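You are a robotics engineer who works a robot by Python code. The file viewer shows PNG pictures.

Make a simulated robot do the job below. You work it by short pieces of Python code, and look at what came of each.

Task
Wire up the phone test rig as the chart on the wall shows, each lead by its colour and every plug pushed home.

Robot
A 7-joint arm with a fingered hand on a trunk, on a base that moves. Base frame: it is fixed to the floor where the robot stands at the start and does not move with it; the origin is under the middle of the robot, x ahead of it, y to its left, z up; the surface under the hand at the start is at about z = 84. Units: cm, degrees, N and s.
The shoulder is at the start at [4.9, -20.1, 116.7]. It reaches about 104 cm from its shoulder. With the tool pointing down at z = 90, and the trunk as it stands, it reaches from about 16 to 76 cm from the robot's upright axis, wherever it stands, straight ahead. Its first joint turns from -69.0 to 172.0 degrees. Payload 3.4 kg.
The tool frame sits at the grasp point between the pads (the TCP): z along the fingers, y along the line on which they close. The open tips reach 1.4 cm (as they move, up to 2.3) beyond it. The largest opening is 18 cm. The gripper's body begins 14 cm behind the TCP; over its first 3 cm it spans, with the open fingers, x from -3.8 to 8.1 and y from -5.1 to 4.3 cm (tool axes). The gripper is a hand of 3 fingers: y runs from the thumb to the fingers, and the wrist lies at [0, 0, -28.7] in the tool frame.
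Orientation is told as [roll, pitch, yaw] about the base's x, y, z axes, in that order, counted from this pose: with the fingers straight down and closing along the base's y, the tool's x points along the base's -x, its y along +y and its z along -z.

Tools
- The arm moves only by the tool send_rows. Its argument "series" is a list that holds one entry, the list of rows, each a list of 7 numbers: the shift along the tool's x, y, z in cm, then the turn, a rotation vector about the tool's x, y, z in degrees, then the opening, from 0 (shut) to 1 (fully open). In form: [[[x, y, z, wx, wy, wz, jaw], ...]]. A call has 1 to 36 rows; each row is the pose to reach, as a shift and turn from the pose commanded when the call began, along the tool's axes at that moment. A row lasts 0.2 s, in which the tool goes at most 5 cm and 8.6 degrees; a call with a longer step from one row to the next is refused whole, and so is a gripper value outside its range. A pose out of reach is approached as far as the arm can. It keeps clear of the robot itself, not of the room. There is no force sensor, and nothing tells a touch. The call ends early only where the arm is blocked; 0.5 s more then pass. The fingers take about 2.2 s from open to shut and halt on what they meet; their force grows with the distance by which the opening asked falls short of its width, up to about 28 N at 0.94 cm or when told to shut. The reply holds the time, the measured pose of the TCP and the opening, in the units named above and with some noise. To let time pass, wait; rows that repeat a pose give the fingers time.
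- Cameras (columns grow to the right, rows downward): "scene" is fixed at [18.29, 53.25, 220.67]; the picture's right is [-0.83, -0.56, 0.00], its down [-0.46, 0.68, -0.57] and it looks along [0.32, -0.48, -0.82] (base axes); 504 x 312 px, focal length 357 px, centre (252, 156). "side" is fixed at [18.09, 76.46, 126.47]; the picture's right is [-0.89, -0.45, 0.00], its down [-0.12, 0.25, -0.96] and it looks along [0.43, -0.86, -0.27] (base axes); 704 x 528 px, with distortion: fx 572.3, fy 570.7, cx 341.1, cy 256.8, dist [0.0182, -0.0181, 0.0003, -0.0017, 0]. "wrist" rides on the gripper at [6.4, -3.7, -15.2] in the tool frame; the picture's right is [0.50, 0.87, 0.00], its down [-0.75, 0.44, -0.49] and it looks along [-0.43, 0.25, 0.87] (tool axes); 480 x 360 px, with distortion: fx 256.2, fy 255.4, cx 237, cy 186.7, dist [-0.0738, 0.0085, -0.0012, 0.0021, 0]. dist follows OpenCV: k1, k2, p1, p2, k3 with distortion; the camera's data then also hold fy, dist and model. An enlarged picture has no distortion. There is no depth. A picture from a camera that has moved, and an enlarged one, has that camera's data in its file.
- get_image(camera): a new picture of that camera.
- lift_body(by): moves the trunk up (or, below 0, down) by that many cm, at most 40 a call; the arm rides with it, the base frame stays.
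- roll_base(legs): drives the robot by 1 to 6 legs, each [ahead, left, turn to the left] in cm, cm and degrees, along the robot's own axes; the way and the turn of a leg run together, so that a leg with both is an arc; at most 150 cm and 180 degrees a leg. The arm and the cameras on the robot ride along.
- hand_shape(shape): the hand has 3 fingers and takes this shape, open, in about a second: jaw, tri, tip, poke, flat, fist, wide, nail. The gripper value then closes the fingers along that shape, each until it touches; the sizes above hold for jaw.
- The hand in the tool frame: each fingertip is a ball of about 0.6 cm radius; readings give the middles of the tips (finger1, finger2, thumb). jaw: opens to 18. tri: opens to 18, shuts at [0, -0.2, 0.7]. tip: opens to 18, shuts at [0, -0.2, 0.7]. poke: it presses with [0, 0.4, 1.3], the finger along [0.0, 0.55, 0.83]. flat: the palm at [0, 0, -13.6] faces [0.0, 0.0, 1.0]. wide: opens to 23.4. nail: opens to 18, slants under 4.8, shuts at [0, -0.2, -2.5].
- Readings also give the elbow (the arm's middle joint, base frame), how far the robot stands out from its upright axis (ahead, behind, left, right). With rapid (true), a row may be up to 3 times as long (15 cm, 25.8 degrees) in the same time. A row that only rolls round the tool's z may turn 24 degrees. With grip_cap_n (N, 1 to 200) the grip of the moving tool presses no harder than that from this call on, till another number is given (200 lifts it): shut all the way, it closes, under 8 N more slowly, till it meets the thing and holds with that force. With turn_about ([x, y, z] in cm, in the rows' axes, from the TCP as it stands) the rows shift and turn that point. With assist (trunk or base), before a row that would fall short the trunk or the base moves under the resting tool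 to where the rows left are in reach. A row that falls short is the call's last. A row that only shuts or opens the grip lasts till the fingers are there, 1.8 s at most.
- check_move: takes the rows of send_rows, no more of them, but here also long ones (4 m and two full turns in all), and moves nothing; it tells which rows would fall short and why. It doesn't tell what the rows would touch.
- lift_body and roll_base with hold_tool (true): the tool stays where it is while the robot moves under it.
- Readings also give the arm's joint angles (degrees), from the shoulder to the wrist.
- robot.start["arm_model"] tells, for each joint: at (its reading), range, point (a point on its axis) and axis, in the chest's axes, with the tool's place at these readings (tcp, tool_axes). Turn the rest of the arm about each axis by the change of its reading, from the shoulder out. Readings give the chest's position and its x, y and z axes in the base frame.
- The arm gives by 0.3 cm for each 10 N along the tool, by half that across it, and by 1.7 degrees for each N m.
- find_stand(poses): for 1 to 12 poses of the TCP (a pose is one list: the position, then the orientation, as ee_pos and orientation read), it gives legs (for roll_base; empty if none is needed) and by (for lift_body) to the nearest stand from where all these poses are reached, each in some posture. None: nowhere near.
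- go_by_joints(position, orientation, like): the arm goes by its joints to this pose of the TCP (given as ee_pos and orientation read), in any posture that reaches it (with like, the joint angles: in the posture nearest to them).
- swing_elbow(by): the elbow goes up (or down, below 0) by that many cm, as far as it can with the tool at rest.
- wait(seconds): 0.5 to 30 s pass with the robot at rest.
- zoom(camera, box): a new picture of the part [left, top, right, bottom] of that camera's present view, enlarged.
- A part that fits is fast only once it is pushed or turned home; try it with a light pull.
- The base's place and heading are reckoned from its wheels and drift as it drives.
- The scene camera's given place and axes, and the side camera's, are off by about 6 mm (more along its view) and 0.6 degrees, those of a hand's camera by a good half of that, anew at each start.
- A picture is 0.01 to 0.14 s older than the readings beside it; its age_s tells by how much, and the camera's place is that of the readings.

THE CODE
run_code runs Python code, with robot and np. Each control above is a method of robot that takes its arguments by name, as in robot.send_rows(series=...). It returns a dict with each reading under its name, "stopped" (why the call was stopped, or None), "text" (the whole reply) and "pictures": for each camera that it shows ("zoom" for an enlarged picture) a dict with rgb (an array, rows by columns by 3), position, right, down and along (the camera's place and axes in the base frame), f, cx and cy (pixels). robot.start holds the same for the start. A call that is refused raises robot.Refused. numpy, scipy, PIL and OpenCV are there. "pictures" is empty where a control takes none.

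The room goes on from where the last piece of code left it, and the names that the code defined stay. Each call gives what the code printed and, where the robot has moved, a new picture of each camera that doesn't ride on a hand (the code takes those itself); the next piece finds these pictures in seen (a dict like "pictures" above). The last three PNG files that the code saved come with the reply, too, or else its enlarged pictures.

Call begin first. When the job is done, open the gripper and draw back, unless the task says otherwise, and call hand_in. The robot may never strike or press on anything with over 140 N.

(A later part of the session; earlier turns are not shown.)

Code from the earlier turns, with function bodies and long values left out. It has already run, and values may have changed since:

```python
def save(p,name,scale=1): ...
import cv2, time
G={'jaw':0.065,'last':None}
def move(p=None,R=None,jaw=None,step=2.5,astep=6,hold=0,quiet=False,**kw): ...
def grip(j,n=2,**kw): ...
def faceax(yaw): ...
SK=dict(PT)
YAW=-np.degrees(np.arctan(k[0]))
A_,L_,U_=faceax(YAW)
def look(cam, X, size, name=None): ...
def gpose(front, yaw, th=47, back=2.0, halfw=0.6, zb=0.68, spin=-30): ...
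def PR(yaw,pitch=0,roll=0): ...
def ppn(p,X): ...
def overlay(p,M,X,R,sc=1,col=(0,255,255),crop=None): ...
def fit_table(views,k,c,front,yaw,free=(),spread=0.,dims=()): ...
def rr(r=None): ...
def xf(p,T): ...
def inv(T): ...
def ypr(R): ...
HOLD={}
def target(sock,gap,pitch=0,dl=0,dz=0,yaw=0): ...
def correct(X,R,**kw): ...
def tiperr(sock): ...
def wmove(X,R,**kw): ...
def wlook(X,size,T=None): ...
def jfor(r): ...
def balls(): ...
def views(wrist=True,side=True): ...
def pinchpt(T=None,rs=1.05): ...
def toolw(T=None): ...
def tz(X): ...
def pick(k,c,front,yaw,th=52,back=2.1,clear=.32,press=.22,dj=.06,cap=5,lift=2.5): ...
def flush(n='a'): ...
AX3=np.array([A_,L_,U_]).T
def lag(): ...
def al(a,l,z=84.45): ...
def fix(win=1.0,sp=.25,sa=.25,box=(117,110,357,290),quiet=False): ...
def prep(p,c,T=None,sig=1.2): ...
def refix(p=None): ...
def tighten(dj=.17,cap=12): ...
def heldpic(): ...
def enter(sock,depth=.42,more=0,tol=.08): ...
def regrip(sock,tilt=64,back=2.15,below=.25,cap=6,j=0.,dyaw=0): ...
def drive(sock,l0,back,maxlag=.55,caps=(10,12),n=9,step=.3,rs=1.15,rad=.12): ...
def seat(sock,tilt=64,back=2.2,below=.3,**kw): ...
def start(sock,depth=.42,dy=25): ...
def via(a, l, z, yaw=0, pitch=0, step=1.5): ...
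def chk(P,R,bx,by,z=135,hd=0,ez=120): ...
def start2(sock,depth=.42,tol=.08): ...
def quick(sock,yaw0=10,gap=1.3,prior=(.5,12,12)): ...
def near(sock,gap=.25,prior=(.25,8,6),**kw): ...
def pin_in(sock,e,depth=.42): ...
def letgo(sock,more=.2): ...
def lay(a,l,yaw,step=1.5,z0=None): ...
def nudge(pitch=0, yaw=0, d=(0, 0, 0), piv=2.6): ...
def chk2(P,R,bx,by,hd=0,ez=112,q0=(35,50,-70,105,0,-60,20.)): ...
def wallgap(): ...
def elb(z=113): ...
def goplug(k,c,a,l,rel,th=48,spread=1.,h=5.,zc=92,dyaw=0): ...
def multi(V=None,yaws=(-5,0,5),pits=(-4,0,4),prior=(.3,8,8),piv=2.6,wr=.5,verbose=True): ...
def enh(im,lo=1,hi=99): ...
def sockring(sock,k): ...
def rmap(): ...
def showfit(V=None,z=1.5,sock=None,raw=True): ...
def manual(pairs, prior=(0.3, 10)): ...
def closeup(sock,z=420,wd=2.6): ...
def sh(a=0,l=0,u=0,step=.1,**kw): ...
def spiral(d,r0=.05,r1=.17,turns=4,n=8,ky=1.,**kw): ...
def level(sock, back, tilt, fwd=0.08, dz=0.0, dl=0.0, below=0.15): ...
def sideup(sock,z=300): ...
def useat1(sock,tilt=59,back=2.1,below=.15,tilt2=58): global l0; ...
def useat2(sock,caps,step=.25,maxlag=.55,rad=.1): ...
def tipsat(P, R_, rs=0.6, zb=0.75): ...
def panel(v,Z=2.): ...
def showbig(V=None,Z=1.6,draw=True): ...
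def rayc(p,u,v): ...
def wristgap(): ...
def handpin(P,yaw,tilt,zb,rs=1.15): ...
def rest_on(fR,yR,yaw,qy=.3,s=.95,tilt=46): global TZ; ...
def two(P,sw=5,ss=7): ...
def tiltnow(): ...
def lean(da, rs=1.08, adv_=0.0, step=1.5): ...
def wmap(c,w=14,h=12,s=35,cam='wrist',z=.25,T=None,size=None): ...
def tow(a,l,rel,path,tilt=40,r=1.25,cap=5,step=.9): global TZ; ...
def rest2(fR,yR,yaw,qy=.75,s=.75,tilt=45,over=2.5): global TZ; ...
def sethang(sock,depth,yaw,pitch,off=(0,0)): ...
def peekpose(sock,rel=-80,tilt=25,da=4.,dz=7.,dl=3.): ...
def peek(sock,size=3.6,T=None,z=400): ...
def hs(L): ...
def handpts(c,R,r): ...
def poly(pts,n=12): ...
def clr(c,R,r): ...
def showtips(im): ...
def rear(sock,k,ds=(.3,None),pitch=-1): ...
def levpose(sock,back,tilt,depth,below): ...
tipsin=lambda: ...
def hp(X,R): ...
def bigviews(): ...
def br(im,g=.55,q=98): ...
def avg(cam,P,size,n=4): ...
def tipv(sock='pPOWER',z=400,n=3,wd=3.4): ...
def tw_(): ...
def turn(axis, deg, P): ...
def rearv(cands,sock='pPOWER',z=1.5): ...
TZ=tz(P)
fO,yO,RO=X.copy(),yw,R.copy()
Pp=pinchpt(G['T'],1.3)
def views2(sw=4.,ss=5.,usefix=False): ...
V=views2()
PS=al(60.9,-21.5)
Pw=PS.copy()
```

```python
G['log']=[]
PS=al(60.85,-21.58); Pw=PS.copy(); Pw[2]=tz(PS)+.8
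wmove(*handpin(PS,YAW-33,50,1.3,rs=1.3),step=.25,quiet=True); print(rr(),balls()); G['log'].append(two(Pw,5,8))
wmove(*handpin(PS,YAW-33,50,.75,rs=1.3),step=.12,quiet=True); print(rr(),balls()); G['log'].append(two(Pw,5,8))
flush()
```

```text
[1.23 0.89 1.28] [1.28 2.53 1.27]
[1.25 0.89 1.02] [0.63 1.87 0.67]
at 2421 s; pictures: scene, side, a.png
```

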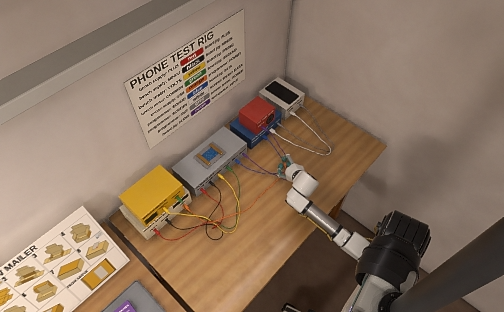

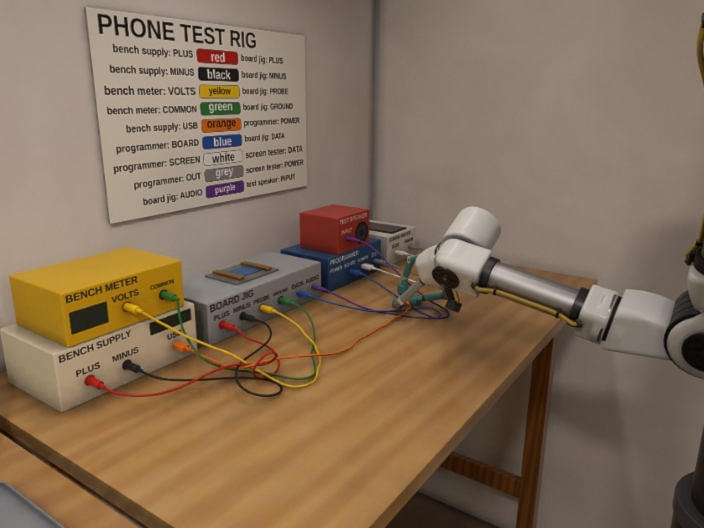

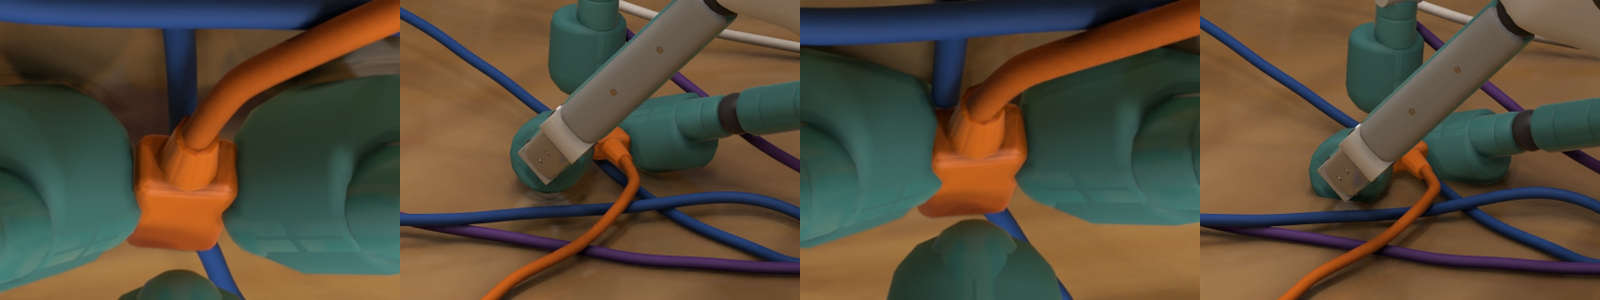

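```python
G['log']=[]
wmove(*handpin(PS,YAW-33,50,1.25,rs=1.3),step=.15,quiet=True); print(rr(),balls()); G['log'].append(two(Pw,5,8))
flush()
```

```text
[1.25 1.26 1.23] [1.09 2.49 1.  ]
at 2423 s; pictures: scene, side, a.png
```

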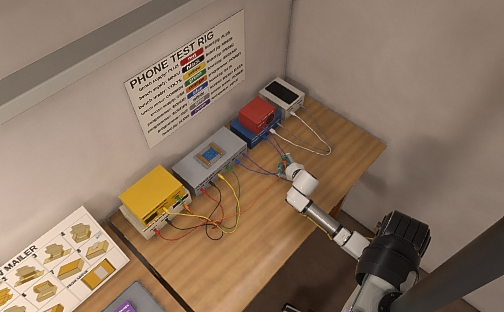

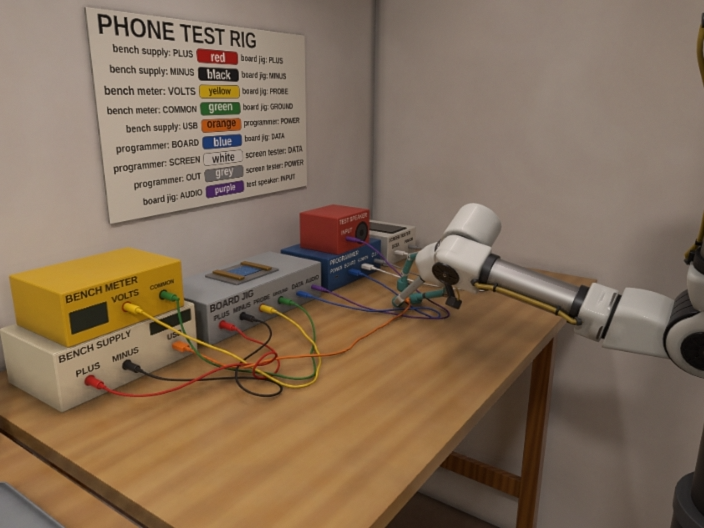

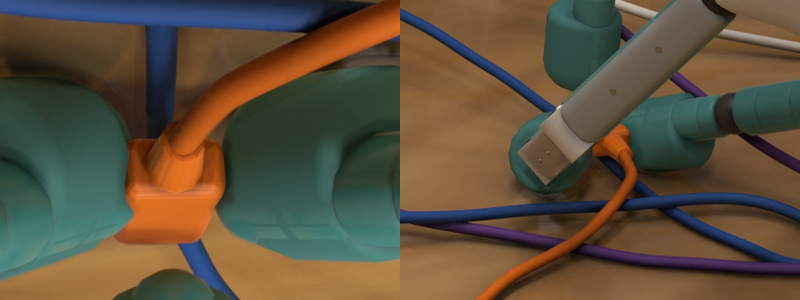

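```python
G['log']=[]
PS=PS-faceax(YAW-33)[1]*.08
wmove(*handpin(PS,YAW-33,50,1.15,rs=1.3),step=.15,quiet=True)
grip(jfor(1.47),3,grip_cap_n=200); print(rr(),balls()); G['log'].append(two(Pw,5,8))
wmove(*handpin(PS,YAW-33,50,.55,rs=1.42),step=.12,quiet=True); print(rr(),balls()); G['log'].append(two(Pw,5,8))
flush()
```

```text
[1.45 1.19 1.45] [0.96 2.49 0.97]
[1.45 1.19 1.41] [0.51 2.06 0.51]
at 2426 s; pictures: scene, side, a.png
```

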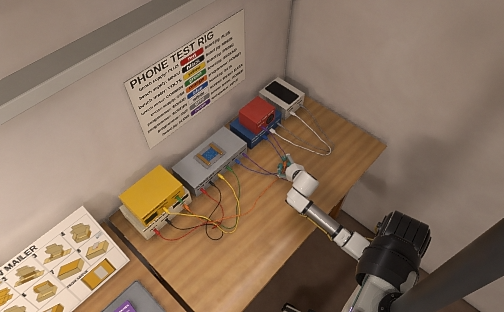

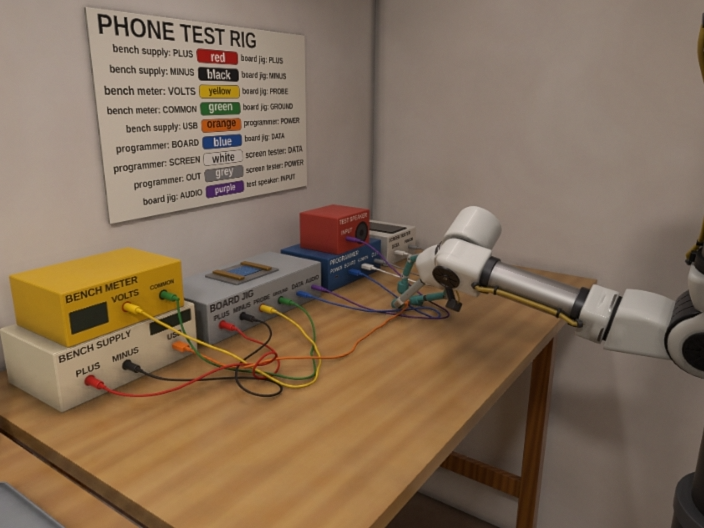

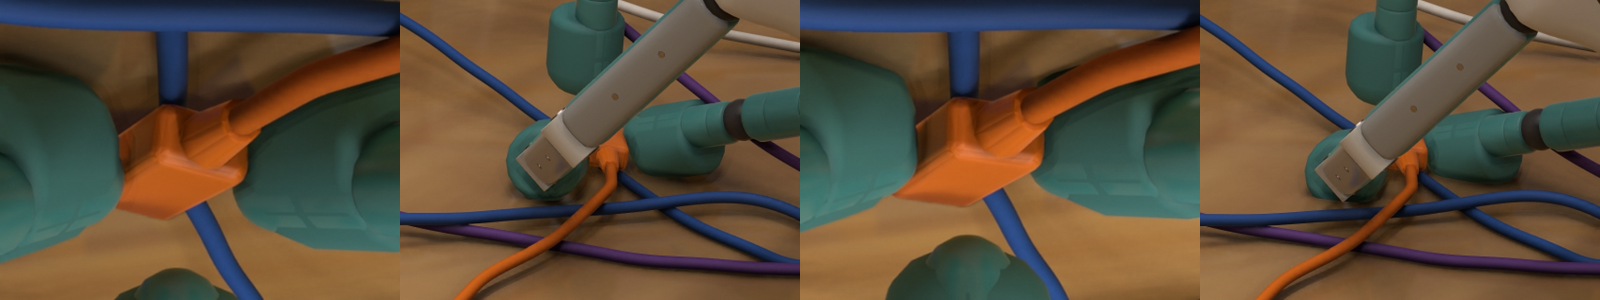

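```python
G['log']=[]
move(G['p']+[0,0,.2],step=.1,quiet=True); grip(jfor(1.95),3,grip_cap_n=200); move(G['p']+[0,0,2.6],step=.5,quiet=True); print(rr(),balls())
TZ=tz(PS); f=PS+faceax(YAW-58)[0]*1.9; f[2]=TZ+.375; mid=f-faceax(YAW-58)[0]*1.4
V=[wlook(mid,6,G['T']),look('side',mid,8)]
X,yw,R,sc,ex,M=fit_table(V,'C','orange',f,YAW-58,free=('pitch','z','roll'),spread=.5)
print(X@AX3,X[2]-TZ,yw-YAW,ypr(R),sc,ex)
print('axis height at 2.1 back',(X-R[:,0]*2.1)[2]-TZ)
save(hs([overlay(v,M,X,R,1,crop=(520,420)) for v in V]),'a.png'); fO,yO,RO=X.copy(),yw,R.copy()
```

```text
[1.97 1.84 2.  ] [2.89 5.15 3.01]
[ 61.58 -23.22  84.51] 0.6078645173998325 -66.60403021708532 [-75.18  -0.74   7.68] 0.9773107833247299 {'pitch': np.float64(-0.037187083151961384), 'z': np.float64(0.25233508179836195), 'roll': np.float64(0.19202279546253664)}
axis height at 2.1 back 0.6351233075577767
at 2430 s; pictures: scene, side, a.png
```

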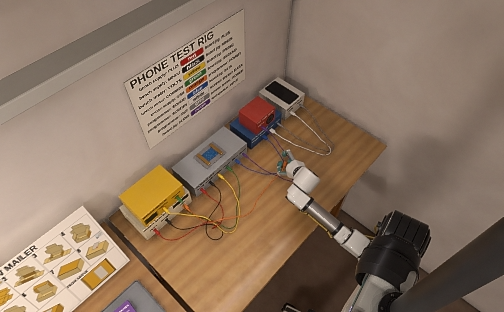

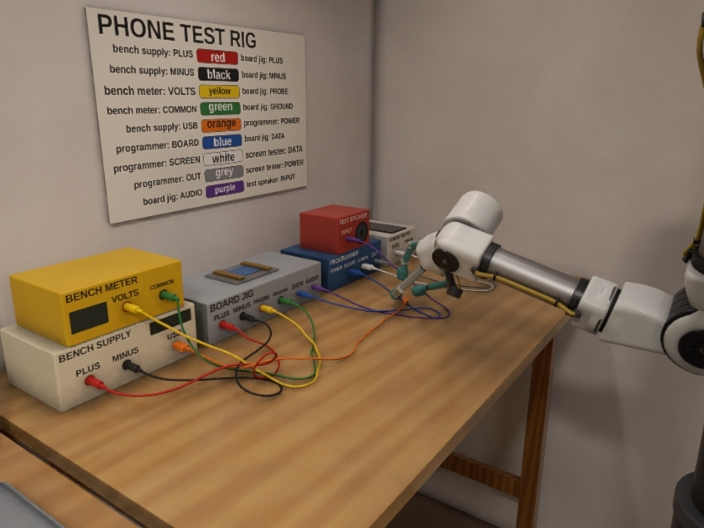

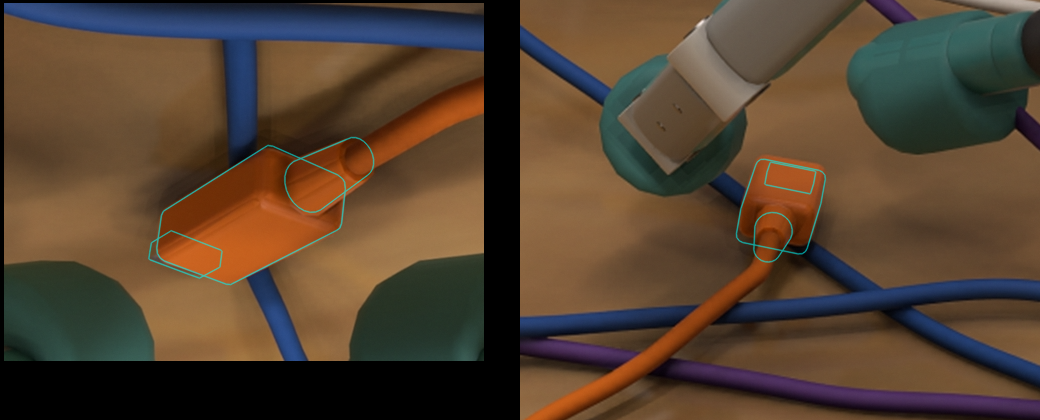

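```python
G['pics']=[]; G['log']=[]
fO[2]=TZ+.375
gp,gR=gpose(fO,yO,th=50,back=2.05,halfw=.63,zb=.8)
move(G['p']+[0,0,1.],quiet=True)
wmove(gp+[0,0,3.5],gR,step=1,astep=4,quiet=True); print(G['last']['elbow'],G['last']['joint angles'],np.array(G['last']['ee_pos'])-G['p'])
V=[wlook(X-R[:,0]*1.5,6,G['T']),look('side',X-R[:,0]*1.5,8)]
X2,yw2,R2,sc,ex,M=fit_table(V,'C','orange',fO,yO,free=('pitch','z','roll'))
print(X2@AX3,X2[2]-TZ,yw2-YAW,ypr(R2),sc)
save(hs([overlay(v,M,X2,R2,1,crop=(520,420)) for v in V]),'a.png')
```

```text
[17.77, 0.92, 97.55] [12.1, 1.9, 8.2, 91.7, -45.6, -81.5, 4.7] [-0.09 -0.13 -0.18]
[ 61.35 -22.77  84.73] 0.8231176145030474 -65.49989106332701 [-74.08  -1.87   7.08] 0.8700173085636383
at 2433 s; pictures: scene, side, a.png
```

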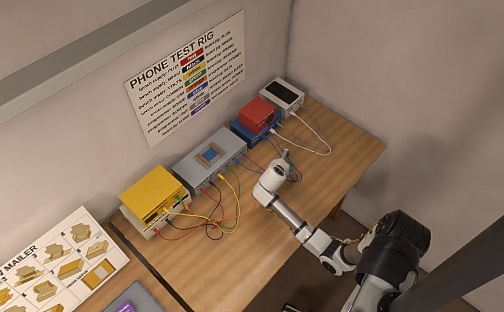

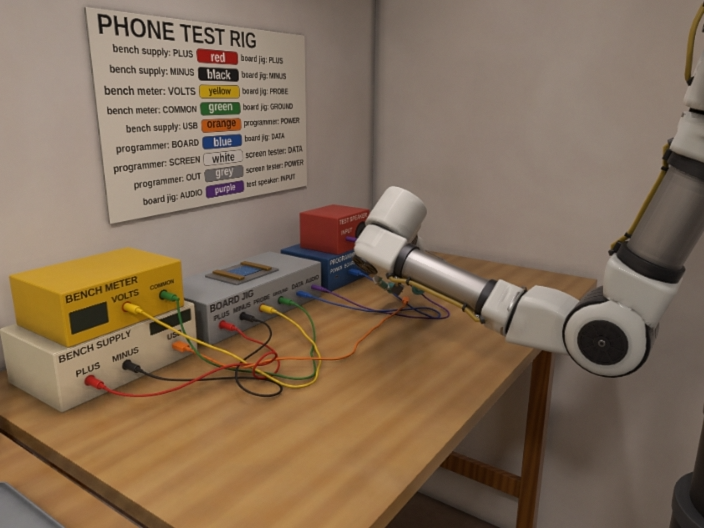

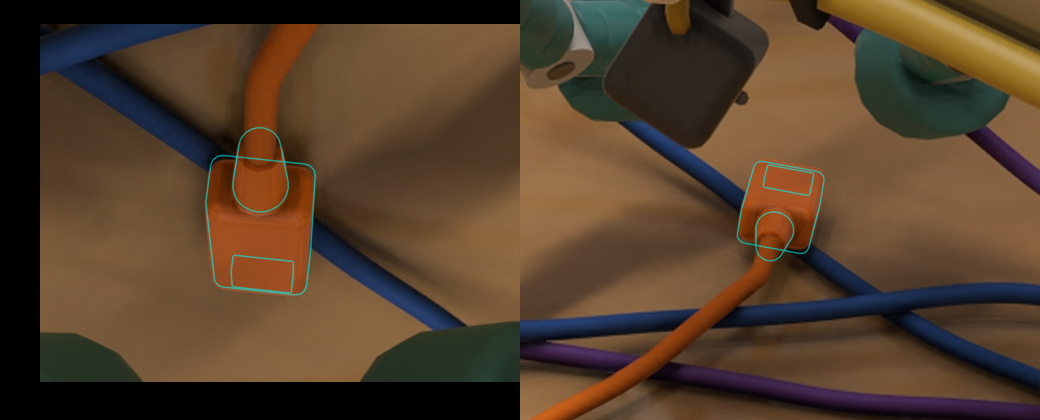

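```python
f=al(61.45,-23.0); f[2]=TZ+.375; G['pics']=[]
pick('C','orange',f,YAW-66,th=50,back=2.0,press=.3,dj=.1,cap=5,lift=1.8)
HOLD['X']=HOLD['X']+G['R'].T@np.array([0,0,.38])
V=views2(); tipsin(); print(ypr(G['plug'][1])-[YAW,0,0])
G['log']=[showbig(V,Z=1.5)]+G['pics']; flush()
```

```text
centre 0.11 axial -0.57 yaw -3.2 sc 0.37; ez -0.10 down [-0.04 -0.09  0.15] [0.54 2.65 0.62] [1.81 1.78 1.63]
closed [1.27 0.7  1.25] lifted [1.27 0.97 1.3 ]
[[-1.8, 1.18, 0.07], [-0.93, 0.08, 1.23], [-1.99, -1.1, -0.05]]
[-66.06   2.64   0.35]
at 2442 s; pictures: scene, side, a.png
```

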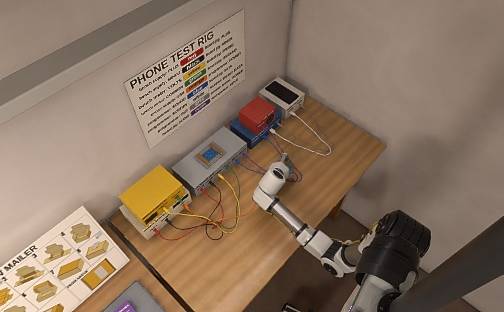

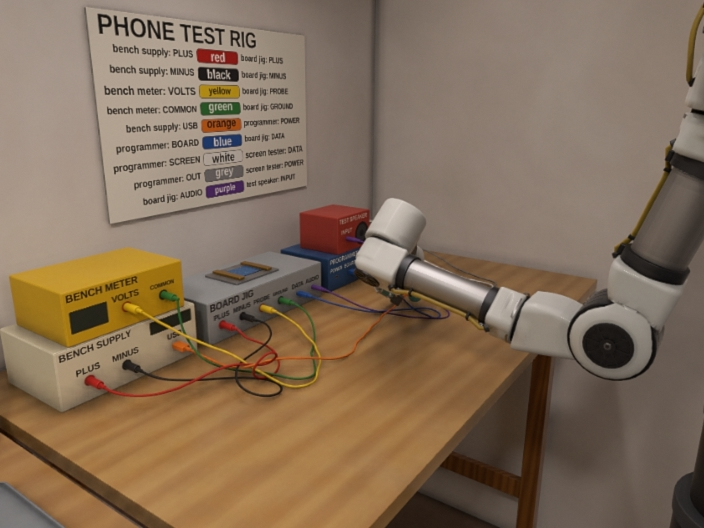

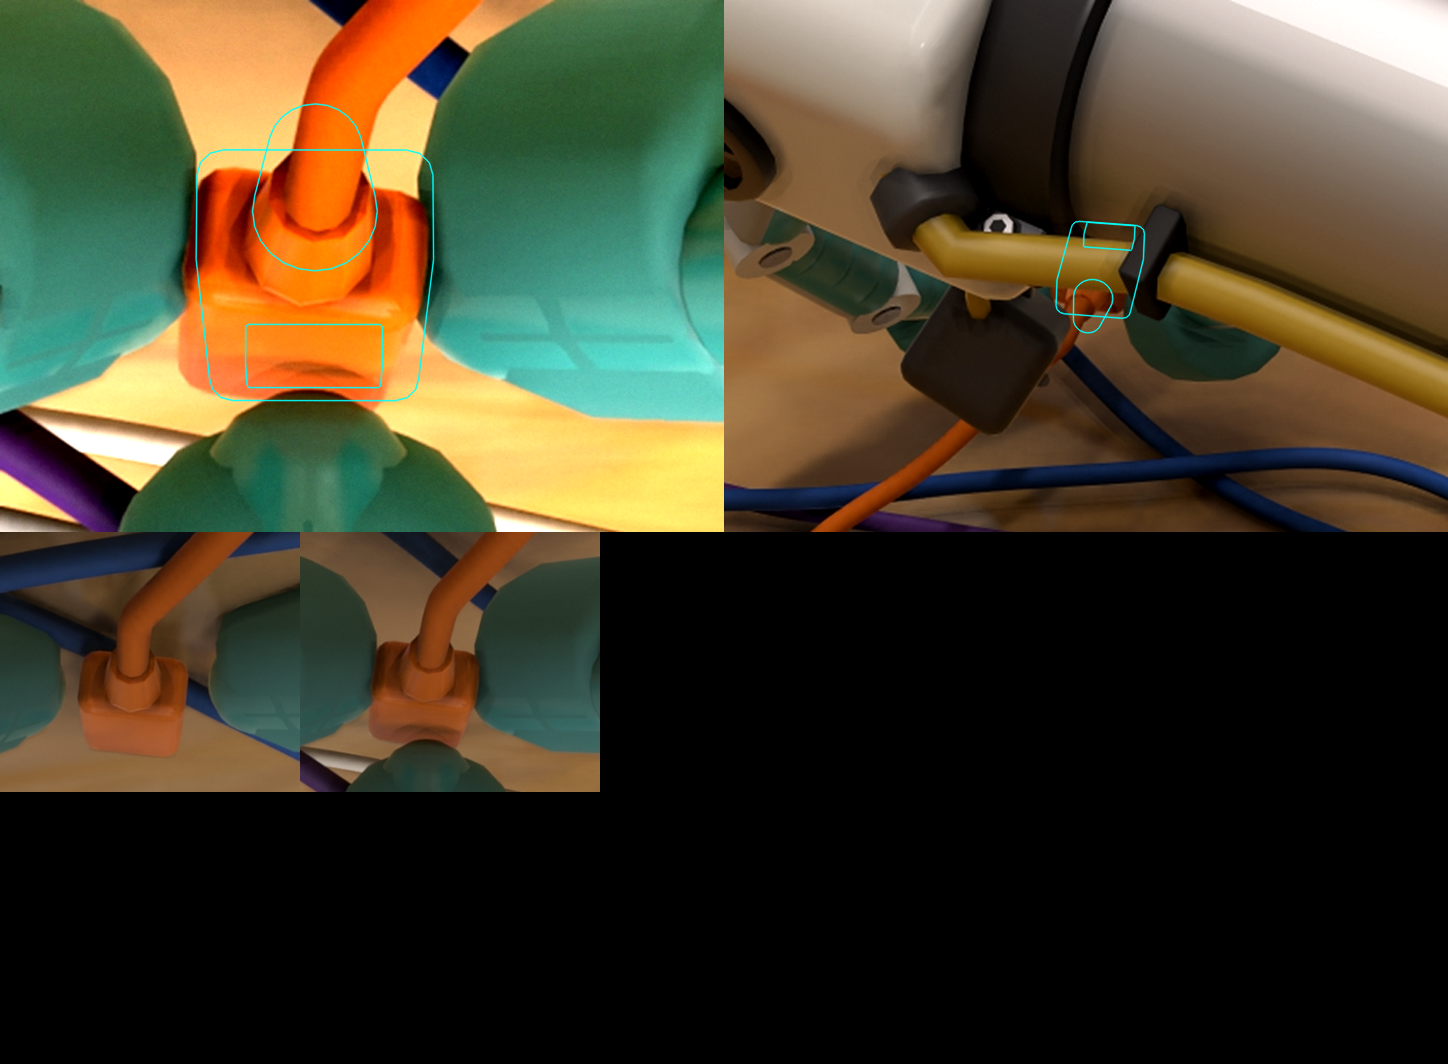

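```python
G['log']=[]
nudge(pitch=-3,yaw=-2,d=(0,0,.15),piv=2.6)
grip(0.,2,grip_cap_n=7); print(rr()); Pp=pinchpt(G['T'],1.25); G['log'].append(cv2.resize(wlook(Pp,4.5,G['T'])['rgb'],(400,300)))
via(64,-20,87.5,yaw=-50,step=1.2); via(68.5,-18,88,yaw=-25,step=1.2); via(73.5,-18.8,87.6,yaw=-8,step=1.)
V=views2(usefix=True); tipsin(); print(ypr(G['plug'][1])-[YAW,0,0],G['last']['elbow'])
G['log']=[showbig(V,Z=1.5)]+G['log']; flush()
```

```text
[1.22 0.54 1.21]
via 64 -20 87.5 [1.12 0.49 1.21]
via 68.5 -18 88 [1.12 0.48 1.21]
via 73.5 -18.8 87.6 [1.12 0.58 1.21]
[[-1.91, 1.04, 0.01], [-1.38, 0.13, 0.97], [-1.95, -1.01, -0.1]]
[-7.81  0.63 -0.16] [10.47, -17.06, 101.19]
at 2449 s; pictures: scene, side, a.png
```

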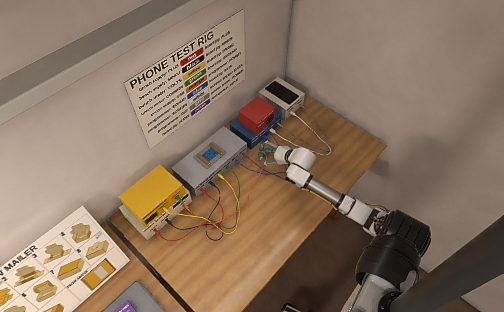

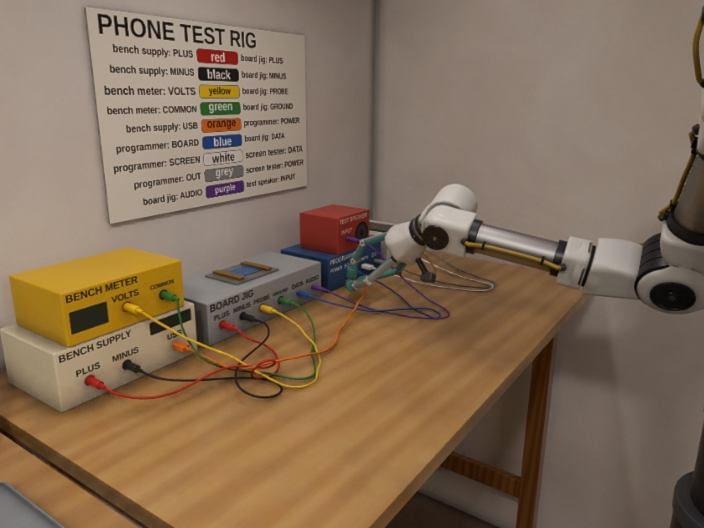

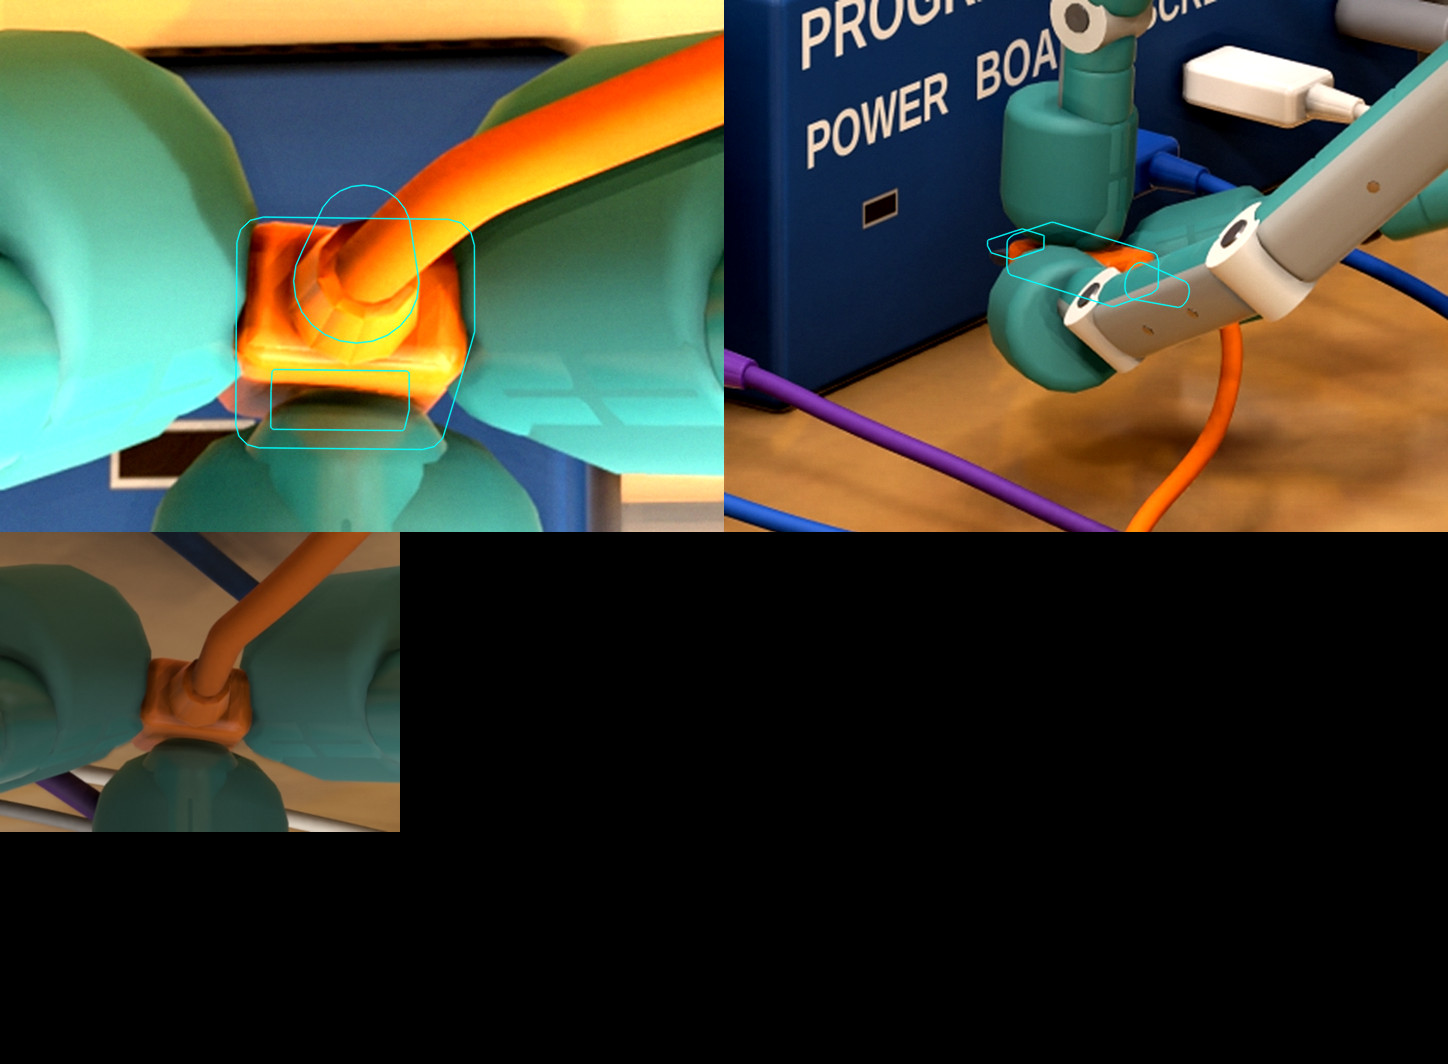

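```python
w,h,Lb=.61,.355,-2.58
manual([((Lb,-w,h),(244,366)),((Lb,w,h),(460,372)),((Lb,-w,-h),(256,225)),((-.02,-w,h),(222,409)),((-.02,w,h),(1008,245)),((Lb,-w,h),(1157,254))],prior=(.3,8))
tipsin()
correct(*target('pPOWER',1.0,pitch=.5,yaw=-1),step=.4,astep=2)
V=views(); G['V']=V; print(tiperr('pPOWER'),tiltnow(),clr(*toolw(G['Tn']),1.1))
save(showfit(z=1.8,sock='pPOWER'),'a.png')
```

```text
manual [ 0.02  0.    0.01  6.64 -2.92  2.73] rms 0.037 ypr [-10.6   -6.07   2.44]
[[-1.98, 1.04, -0.04], [-1.52, 0.2, 1.01], [-1.91, -1.01, -0.06]]
  tip depth,left,up [-0.96 -0.01  0.11] r [1.2  0.51 1.21]
[-0.96 -0.01  0.11] 57.41296031334867 {'aud': 4.9, 'purL': 4.5, 'blC': 9.3, 'blL': 3.3, 'blA': 1.5, 'blR': 1.4, 'purR': -1.0, 'panel': 1.4}
at 2451 s; pictures: scene, side, a.png
```

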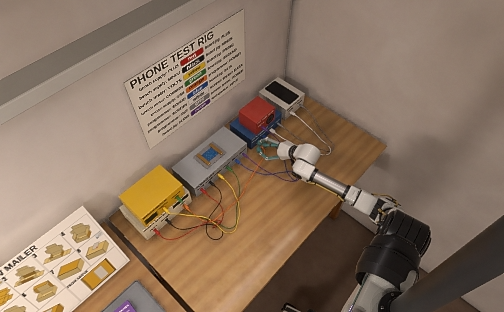

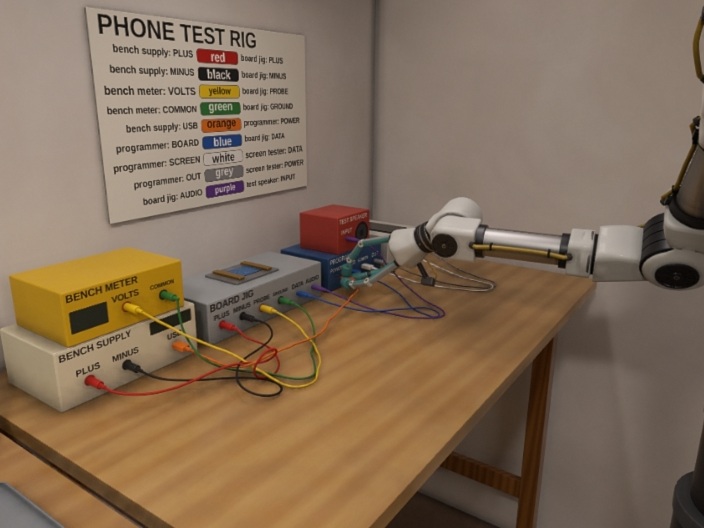

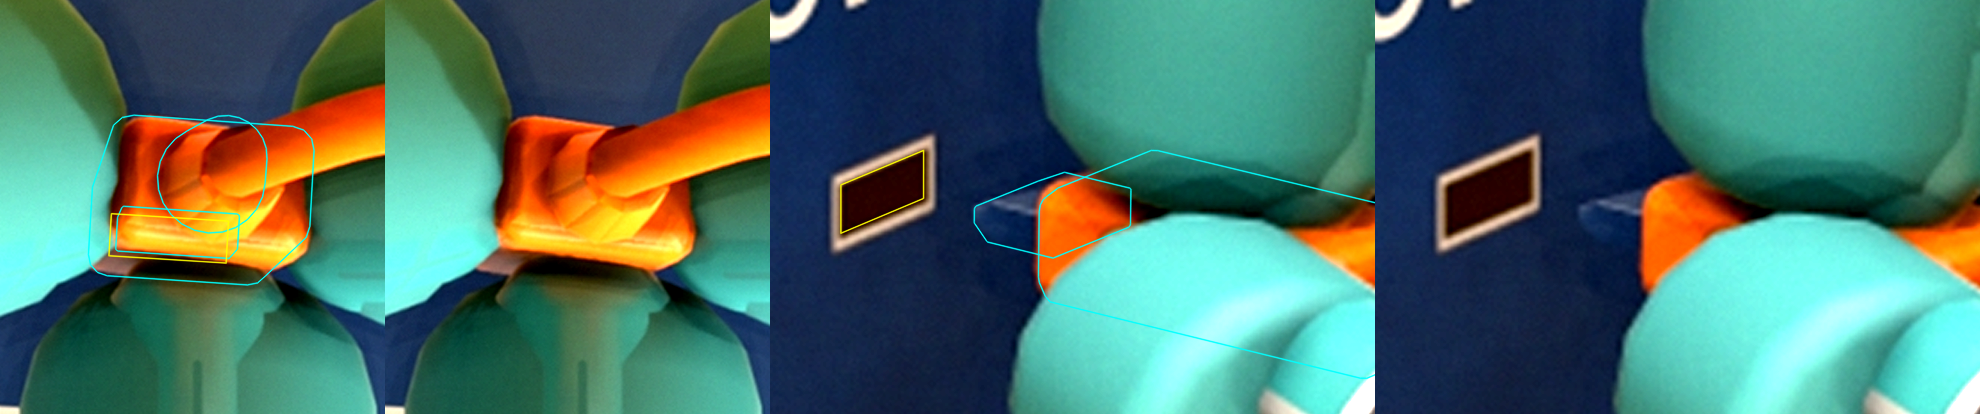

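```python
G['log']=[]
HOLD['R']=HOLD['R']@PR(0,0,1.5); nudge()
def te():
    G['Tn']=fix(quiet=True)[0]; nudge(); return tiperr('pPOWER')
correct(*target('pPOWER',.5,pitch=.5,yaw=-.5),step=.2,astep=2); e=te()
correct(*target('pPOWER',.22,pitch=.5,yaw=-.5),step=.15,astep=2); e=te()
G['log'].append(tipv(z=400,wd=4)); nudge(); print(tiperr('pPOWER'),tw_())
flush()
```

```text
tip depth,left,up [-0.51  0.03 -0.11] r [1.2  0.51 1.21]
  tip depth,left,up [-0.25  0.01  0.17] r [1.2  0.51 1.21]
  tip depth,left,up [-0.25  0.01  0.17] r [1.2  0.51 1.21]
[-0.25  0.01  0.17] [[-2.74, 1.24, 0.14], [-2.33, 0.16, 1.02], [-2.83, -0.97, 0.11]]
at 2453 s; pictures: scene, side, a.png
```

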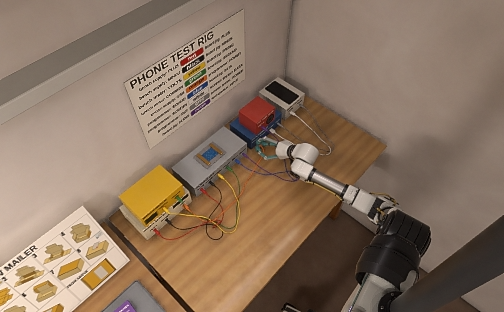

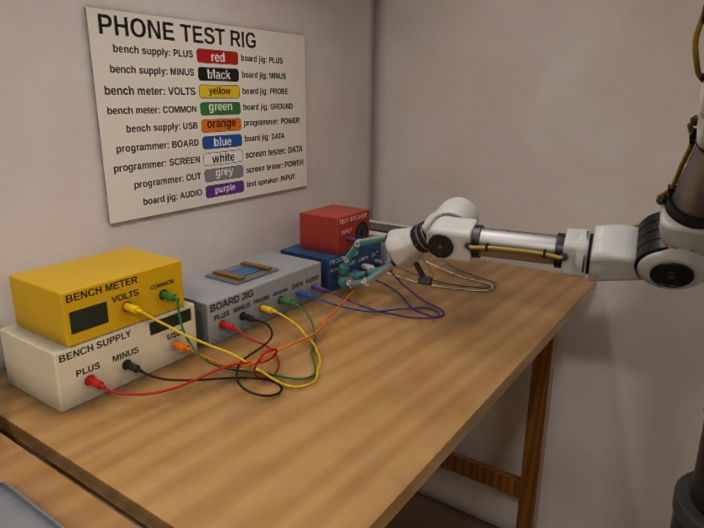

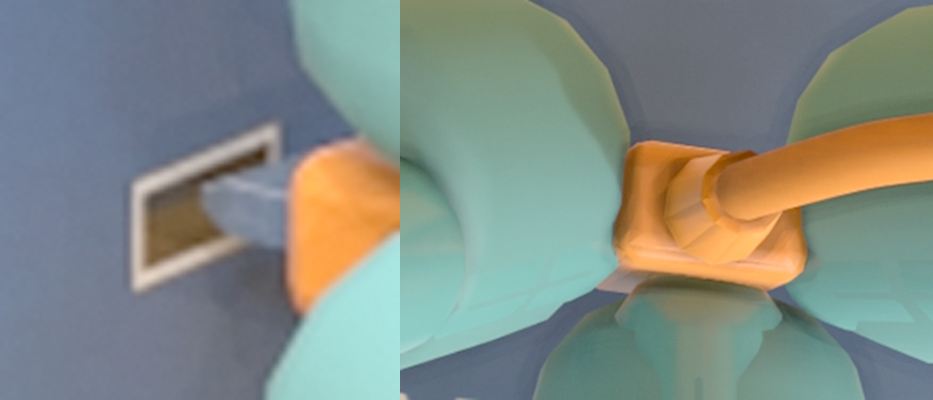

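```python
G['log']=[]
sh(.1,0,-.12); G['log'].append(tipv(z=400,wd=4)); nudge(); print(tiperr('pPOWER'),tw_()); l0=lag(); print(l0)
flush()
```

```text
tip depth,left,up [-0.17 -0.04 -0.02] r [1.2  0.51 1.21]
[-0.17 -0.04 -0.02] [[-2.66, 1.18, -0.05], [-2.25, 0.1, 0.83], [-2.75, -1.03, -0.08]]
[-0.09 -0.03  0.15]
at 2454 s; pictures: scene, side, a.png
```

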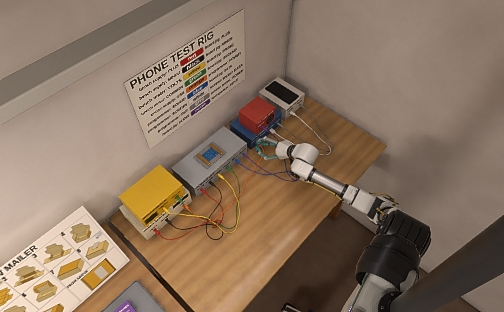

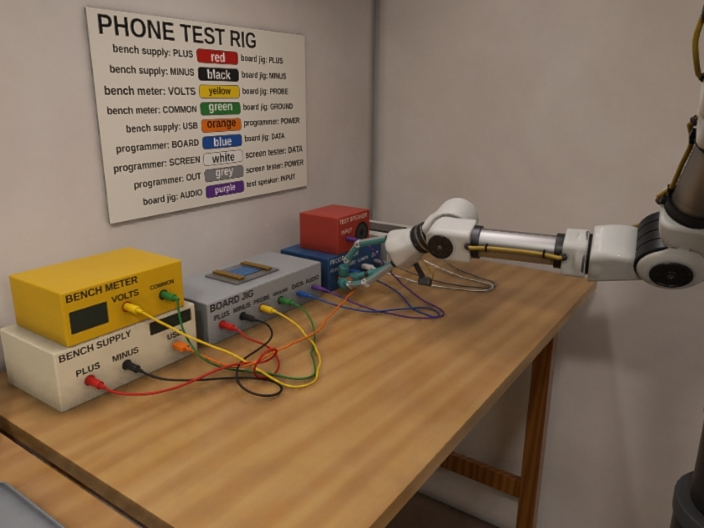

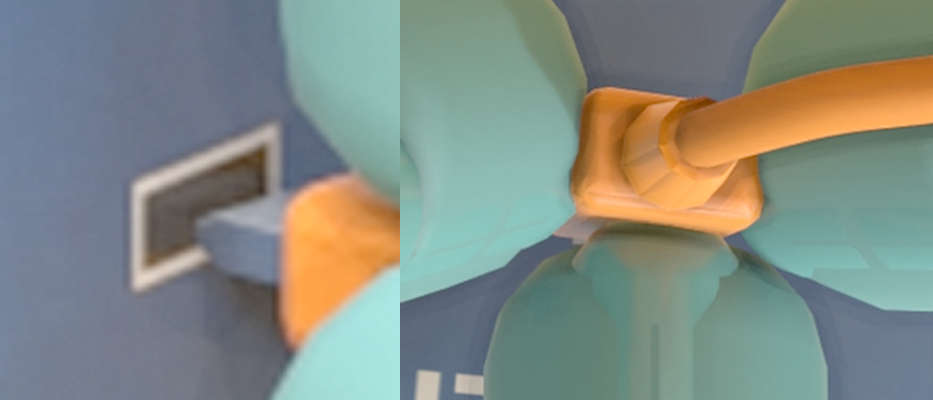

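```python
G['log']=[]
sh(.1,.05,.02); spiral(.3,r0=.04,r1=.09,turns=2,grip_cap_n=9); G['log'].append(tipv(z=400,wd=4)); nudge(); print(tiperr('pPOWER'),tw_(),lag()-l0)
flush()
```

```text
tip depth,left,up [0.06 0.03 0.07] r [1.2  0.25 1.13]
[0.06 0.03 0.07] [[-2.43, 1.25, 0.04], [-2.29, 0.26, 0.75], [-2.43, -0.91, 0.09]] [-0.17  0.02  0.07]
at 2458 s; pictures: scene, side, a.png
```

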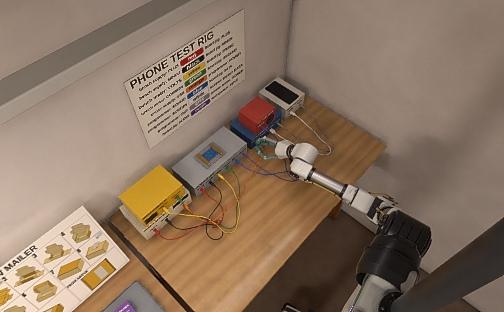

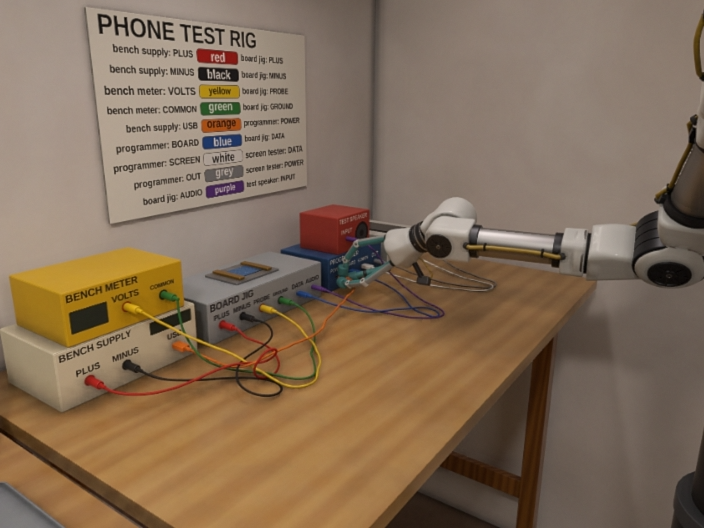

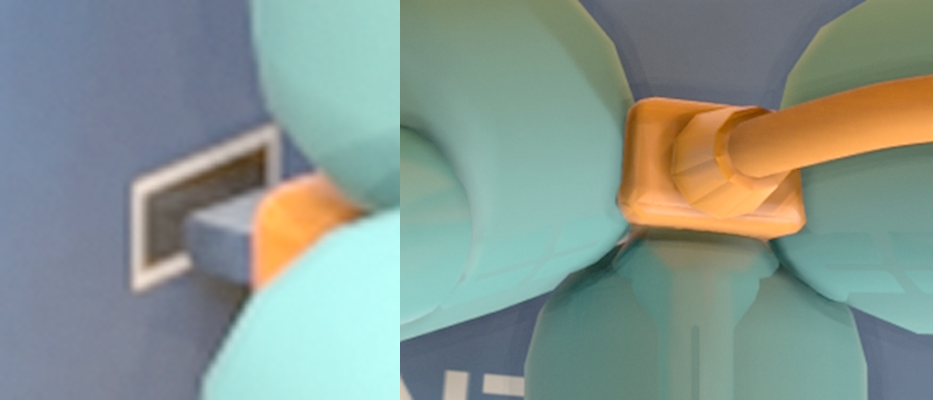

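```python
a=avg('side',SK['pPOWER']-A_*.3,3,10); u,v=ppn(a,SK['pPOWER'][None])[0]; s=a['f']/((SK['pPOWER']-a['position'])@a['along']); w_=int(s*.7)
im=a['rgb'][int(v)-w_:int(v)+w_,int(u)-w_:int(u)+w_]
A1=cv2.resize(br(im,.6),(560,560),interpolation=cv2.INTER_CUBIC); A2=cv2.resize(br(im,1.,80),(560,560),interpolation=cv2.INTER_CUBIC)
V=views(); G['V']=V
G['log']=[A1,A2,showfit(z=1.4,sock='pPOWER')]; flush(); print(s,a['f'])
```

```text
53.14004497560804 6809.7
at 2458 s; pictures: a.png
```

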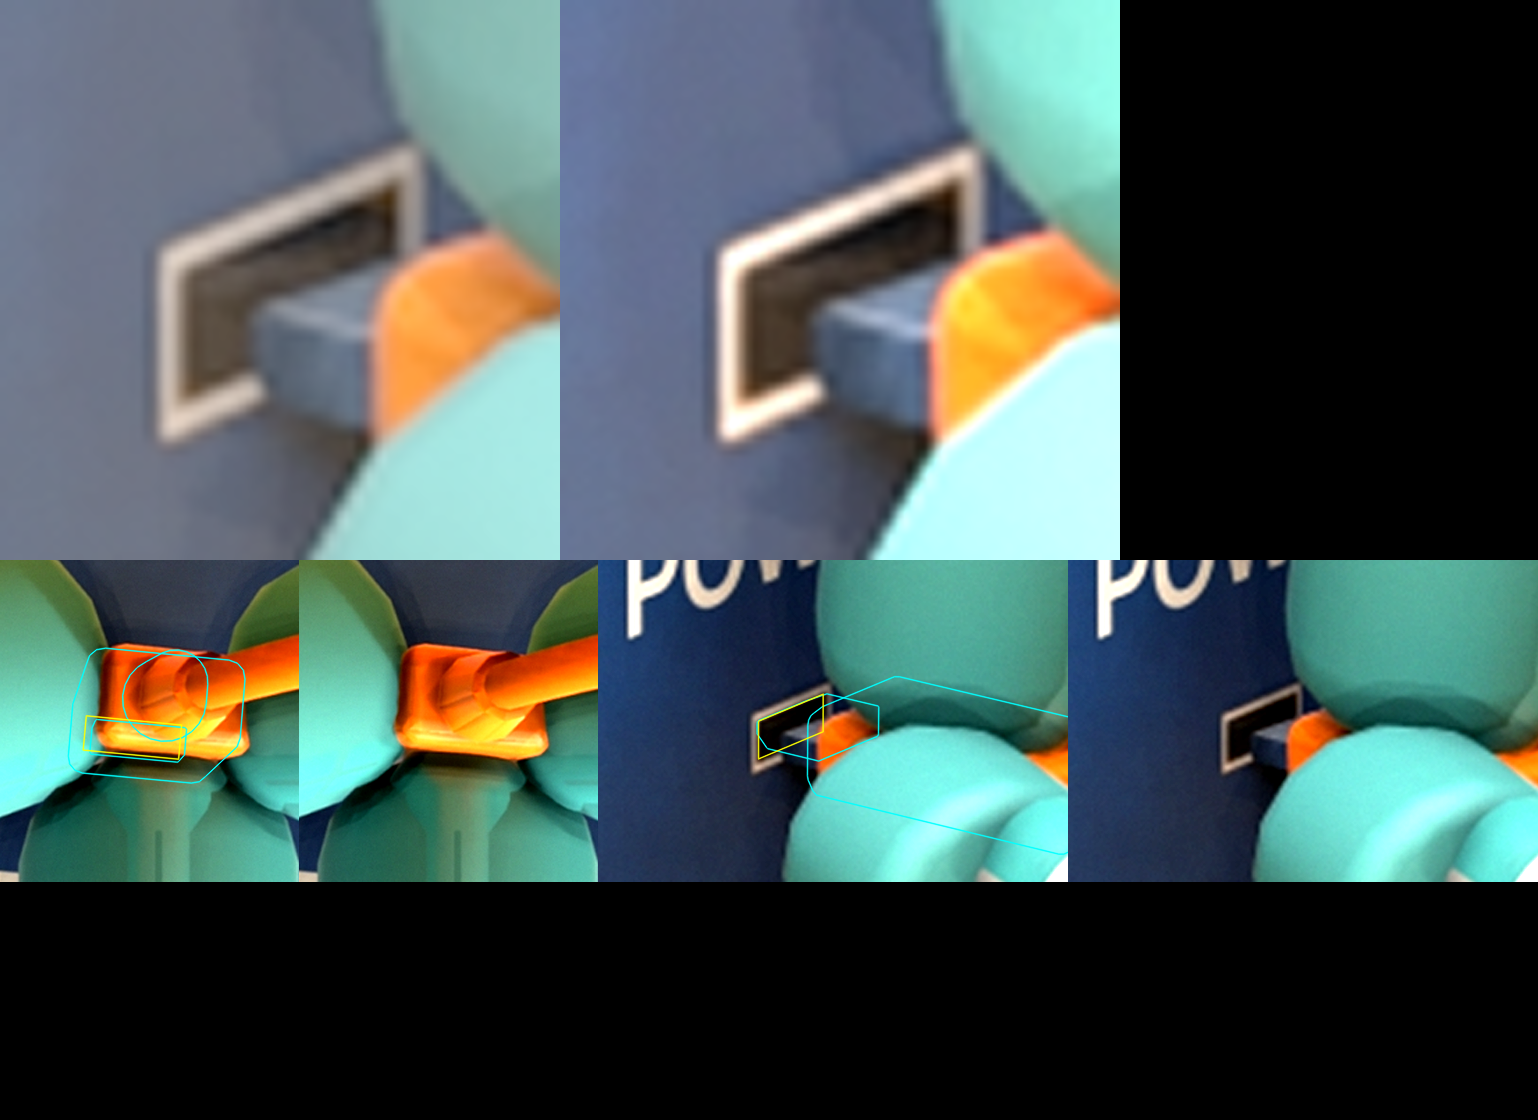

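```python
G['log']=[]
sh(-.33,0,0,step=.15,grip_cap_n=7); G['log'].append(tipv(z=400,wd=4)); nudge(); print(tiperr('pPOWER'),tw_(),lag()-l0)
sh(0,.22,.03); G['log'].append(tipv(z=400,wd=4)[:,:400]); nudge(); print(tiperr('pPOWER'),tw_(),lag()-l0)
flush()
```

```text
tip depth,left,up [-0.01  0.04  0.02] r [1.2  0.33 1.13]
[-0.01  0.04  0.02] [[-2.5, 1.27, -0.01], [-2.29, 0.16, 0.78], [-2.51, -0.9, 0.03]] [0.09 0.04 0.02]
  tip depth,left,up [-0.03  0.13  0.  ] r [1.2  0.33 1.13]
[-0.03  0.13  0.  ] [[-2.52, 1.35, -0.03], [-2.31, 0.25, 0.76], [-2.53, -0.81, 0.02]] [ 0.07 -0.09 -0.03]
at 2460 s; pictures: scene, side, a.png
```

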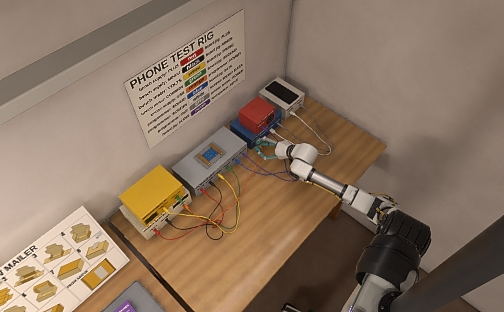

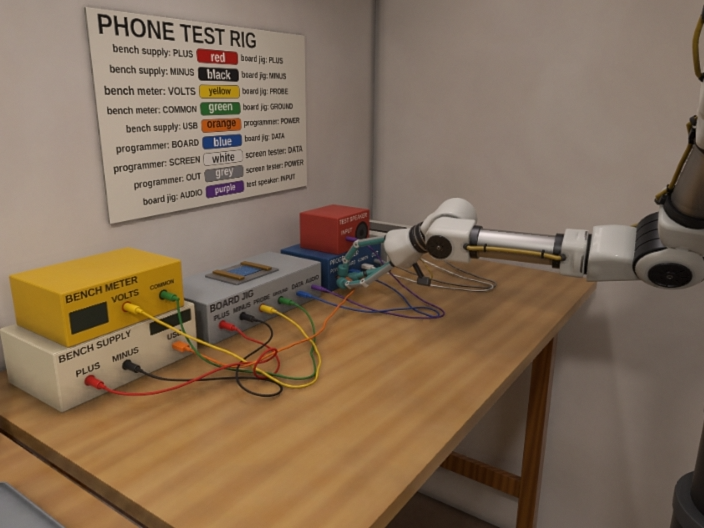

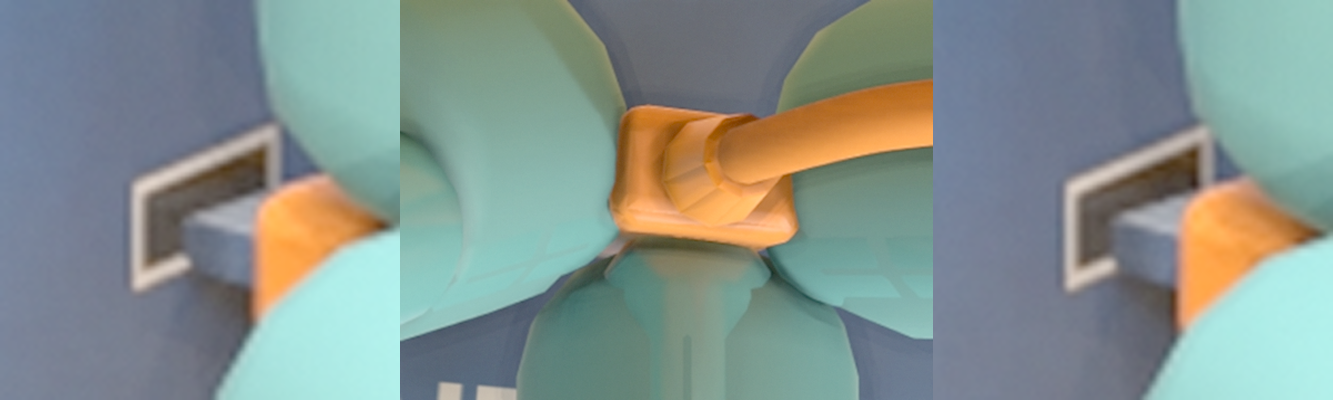

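```python
G['log']=[]
sh(-.25,0,0,step=.15); G['log'].append(tipv(z=400,wd=4)); nudge(); print(tiperr('pPOWER'),tw_(),lag()-l0)
flush()
```

```text
tip depth,left,up [-0.15  0.22  0.04] r [1.2  0.43 1.13]
[-0.15  0.22  0.04] [[-2.64, 1.45, 0.01], [-2.38, 0.24, 0.87], [-2.64, -0.72, 0.05]] [ 0.2  -0.    0.01]
at 2461 s; pictures: scene, side, a.png
```

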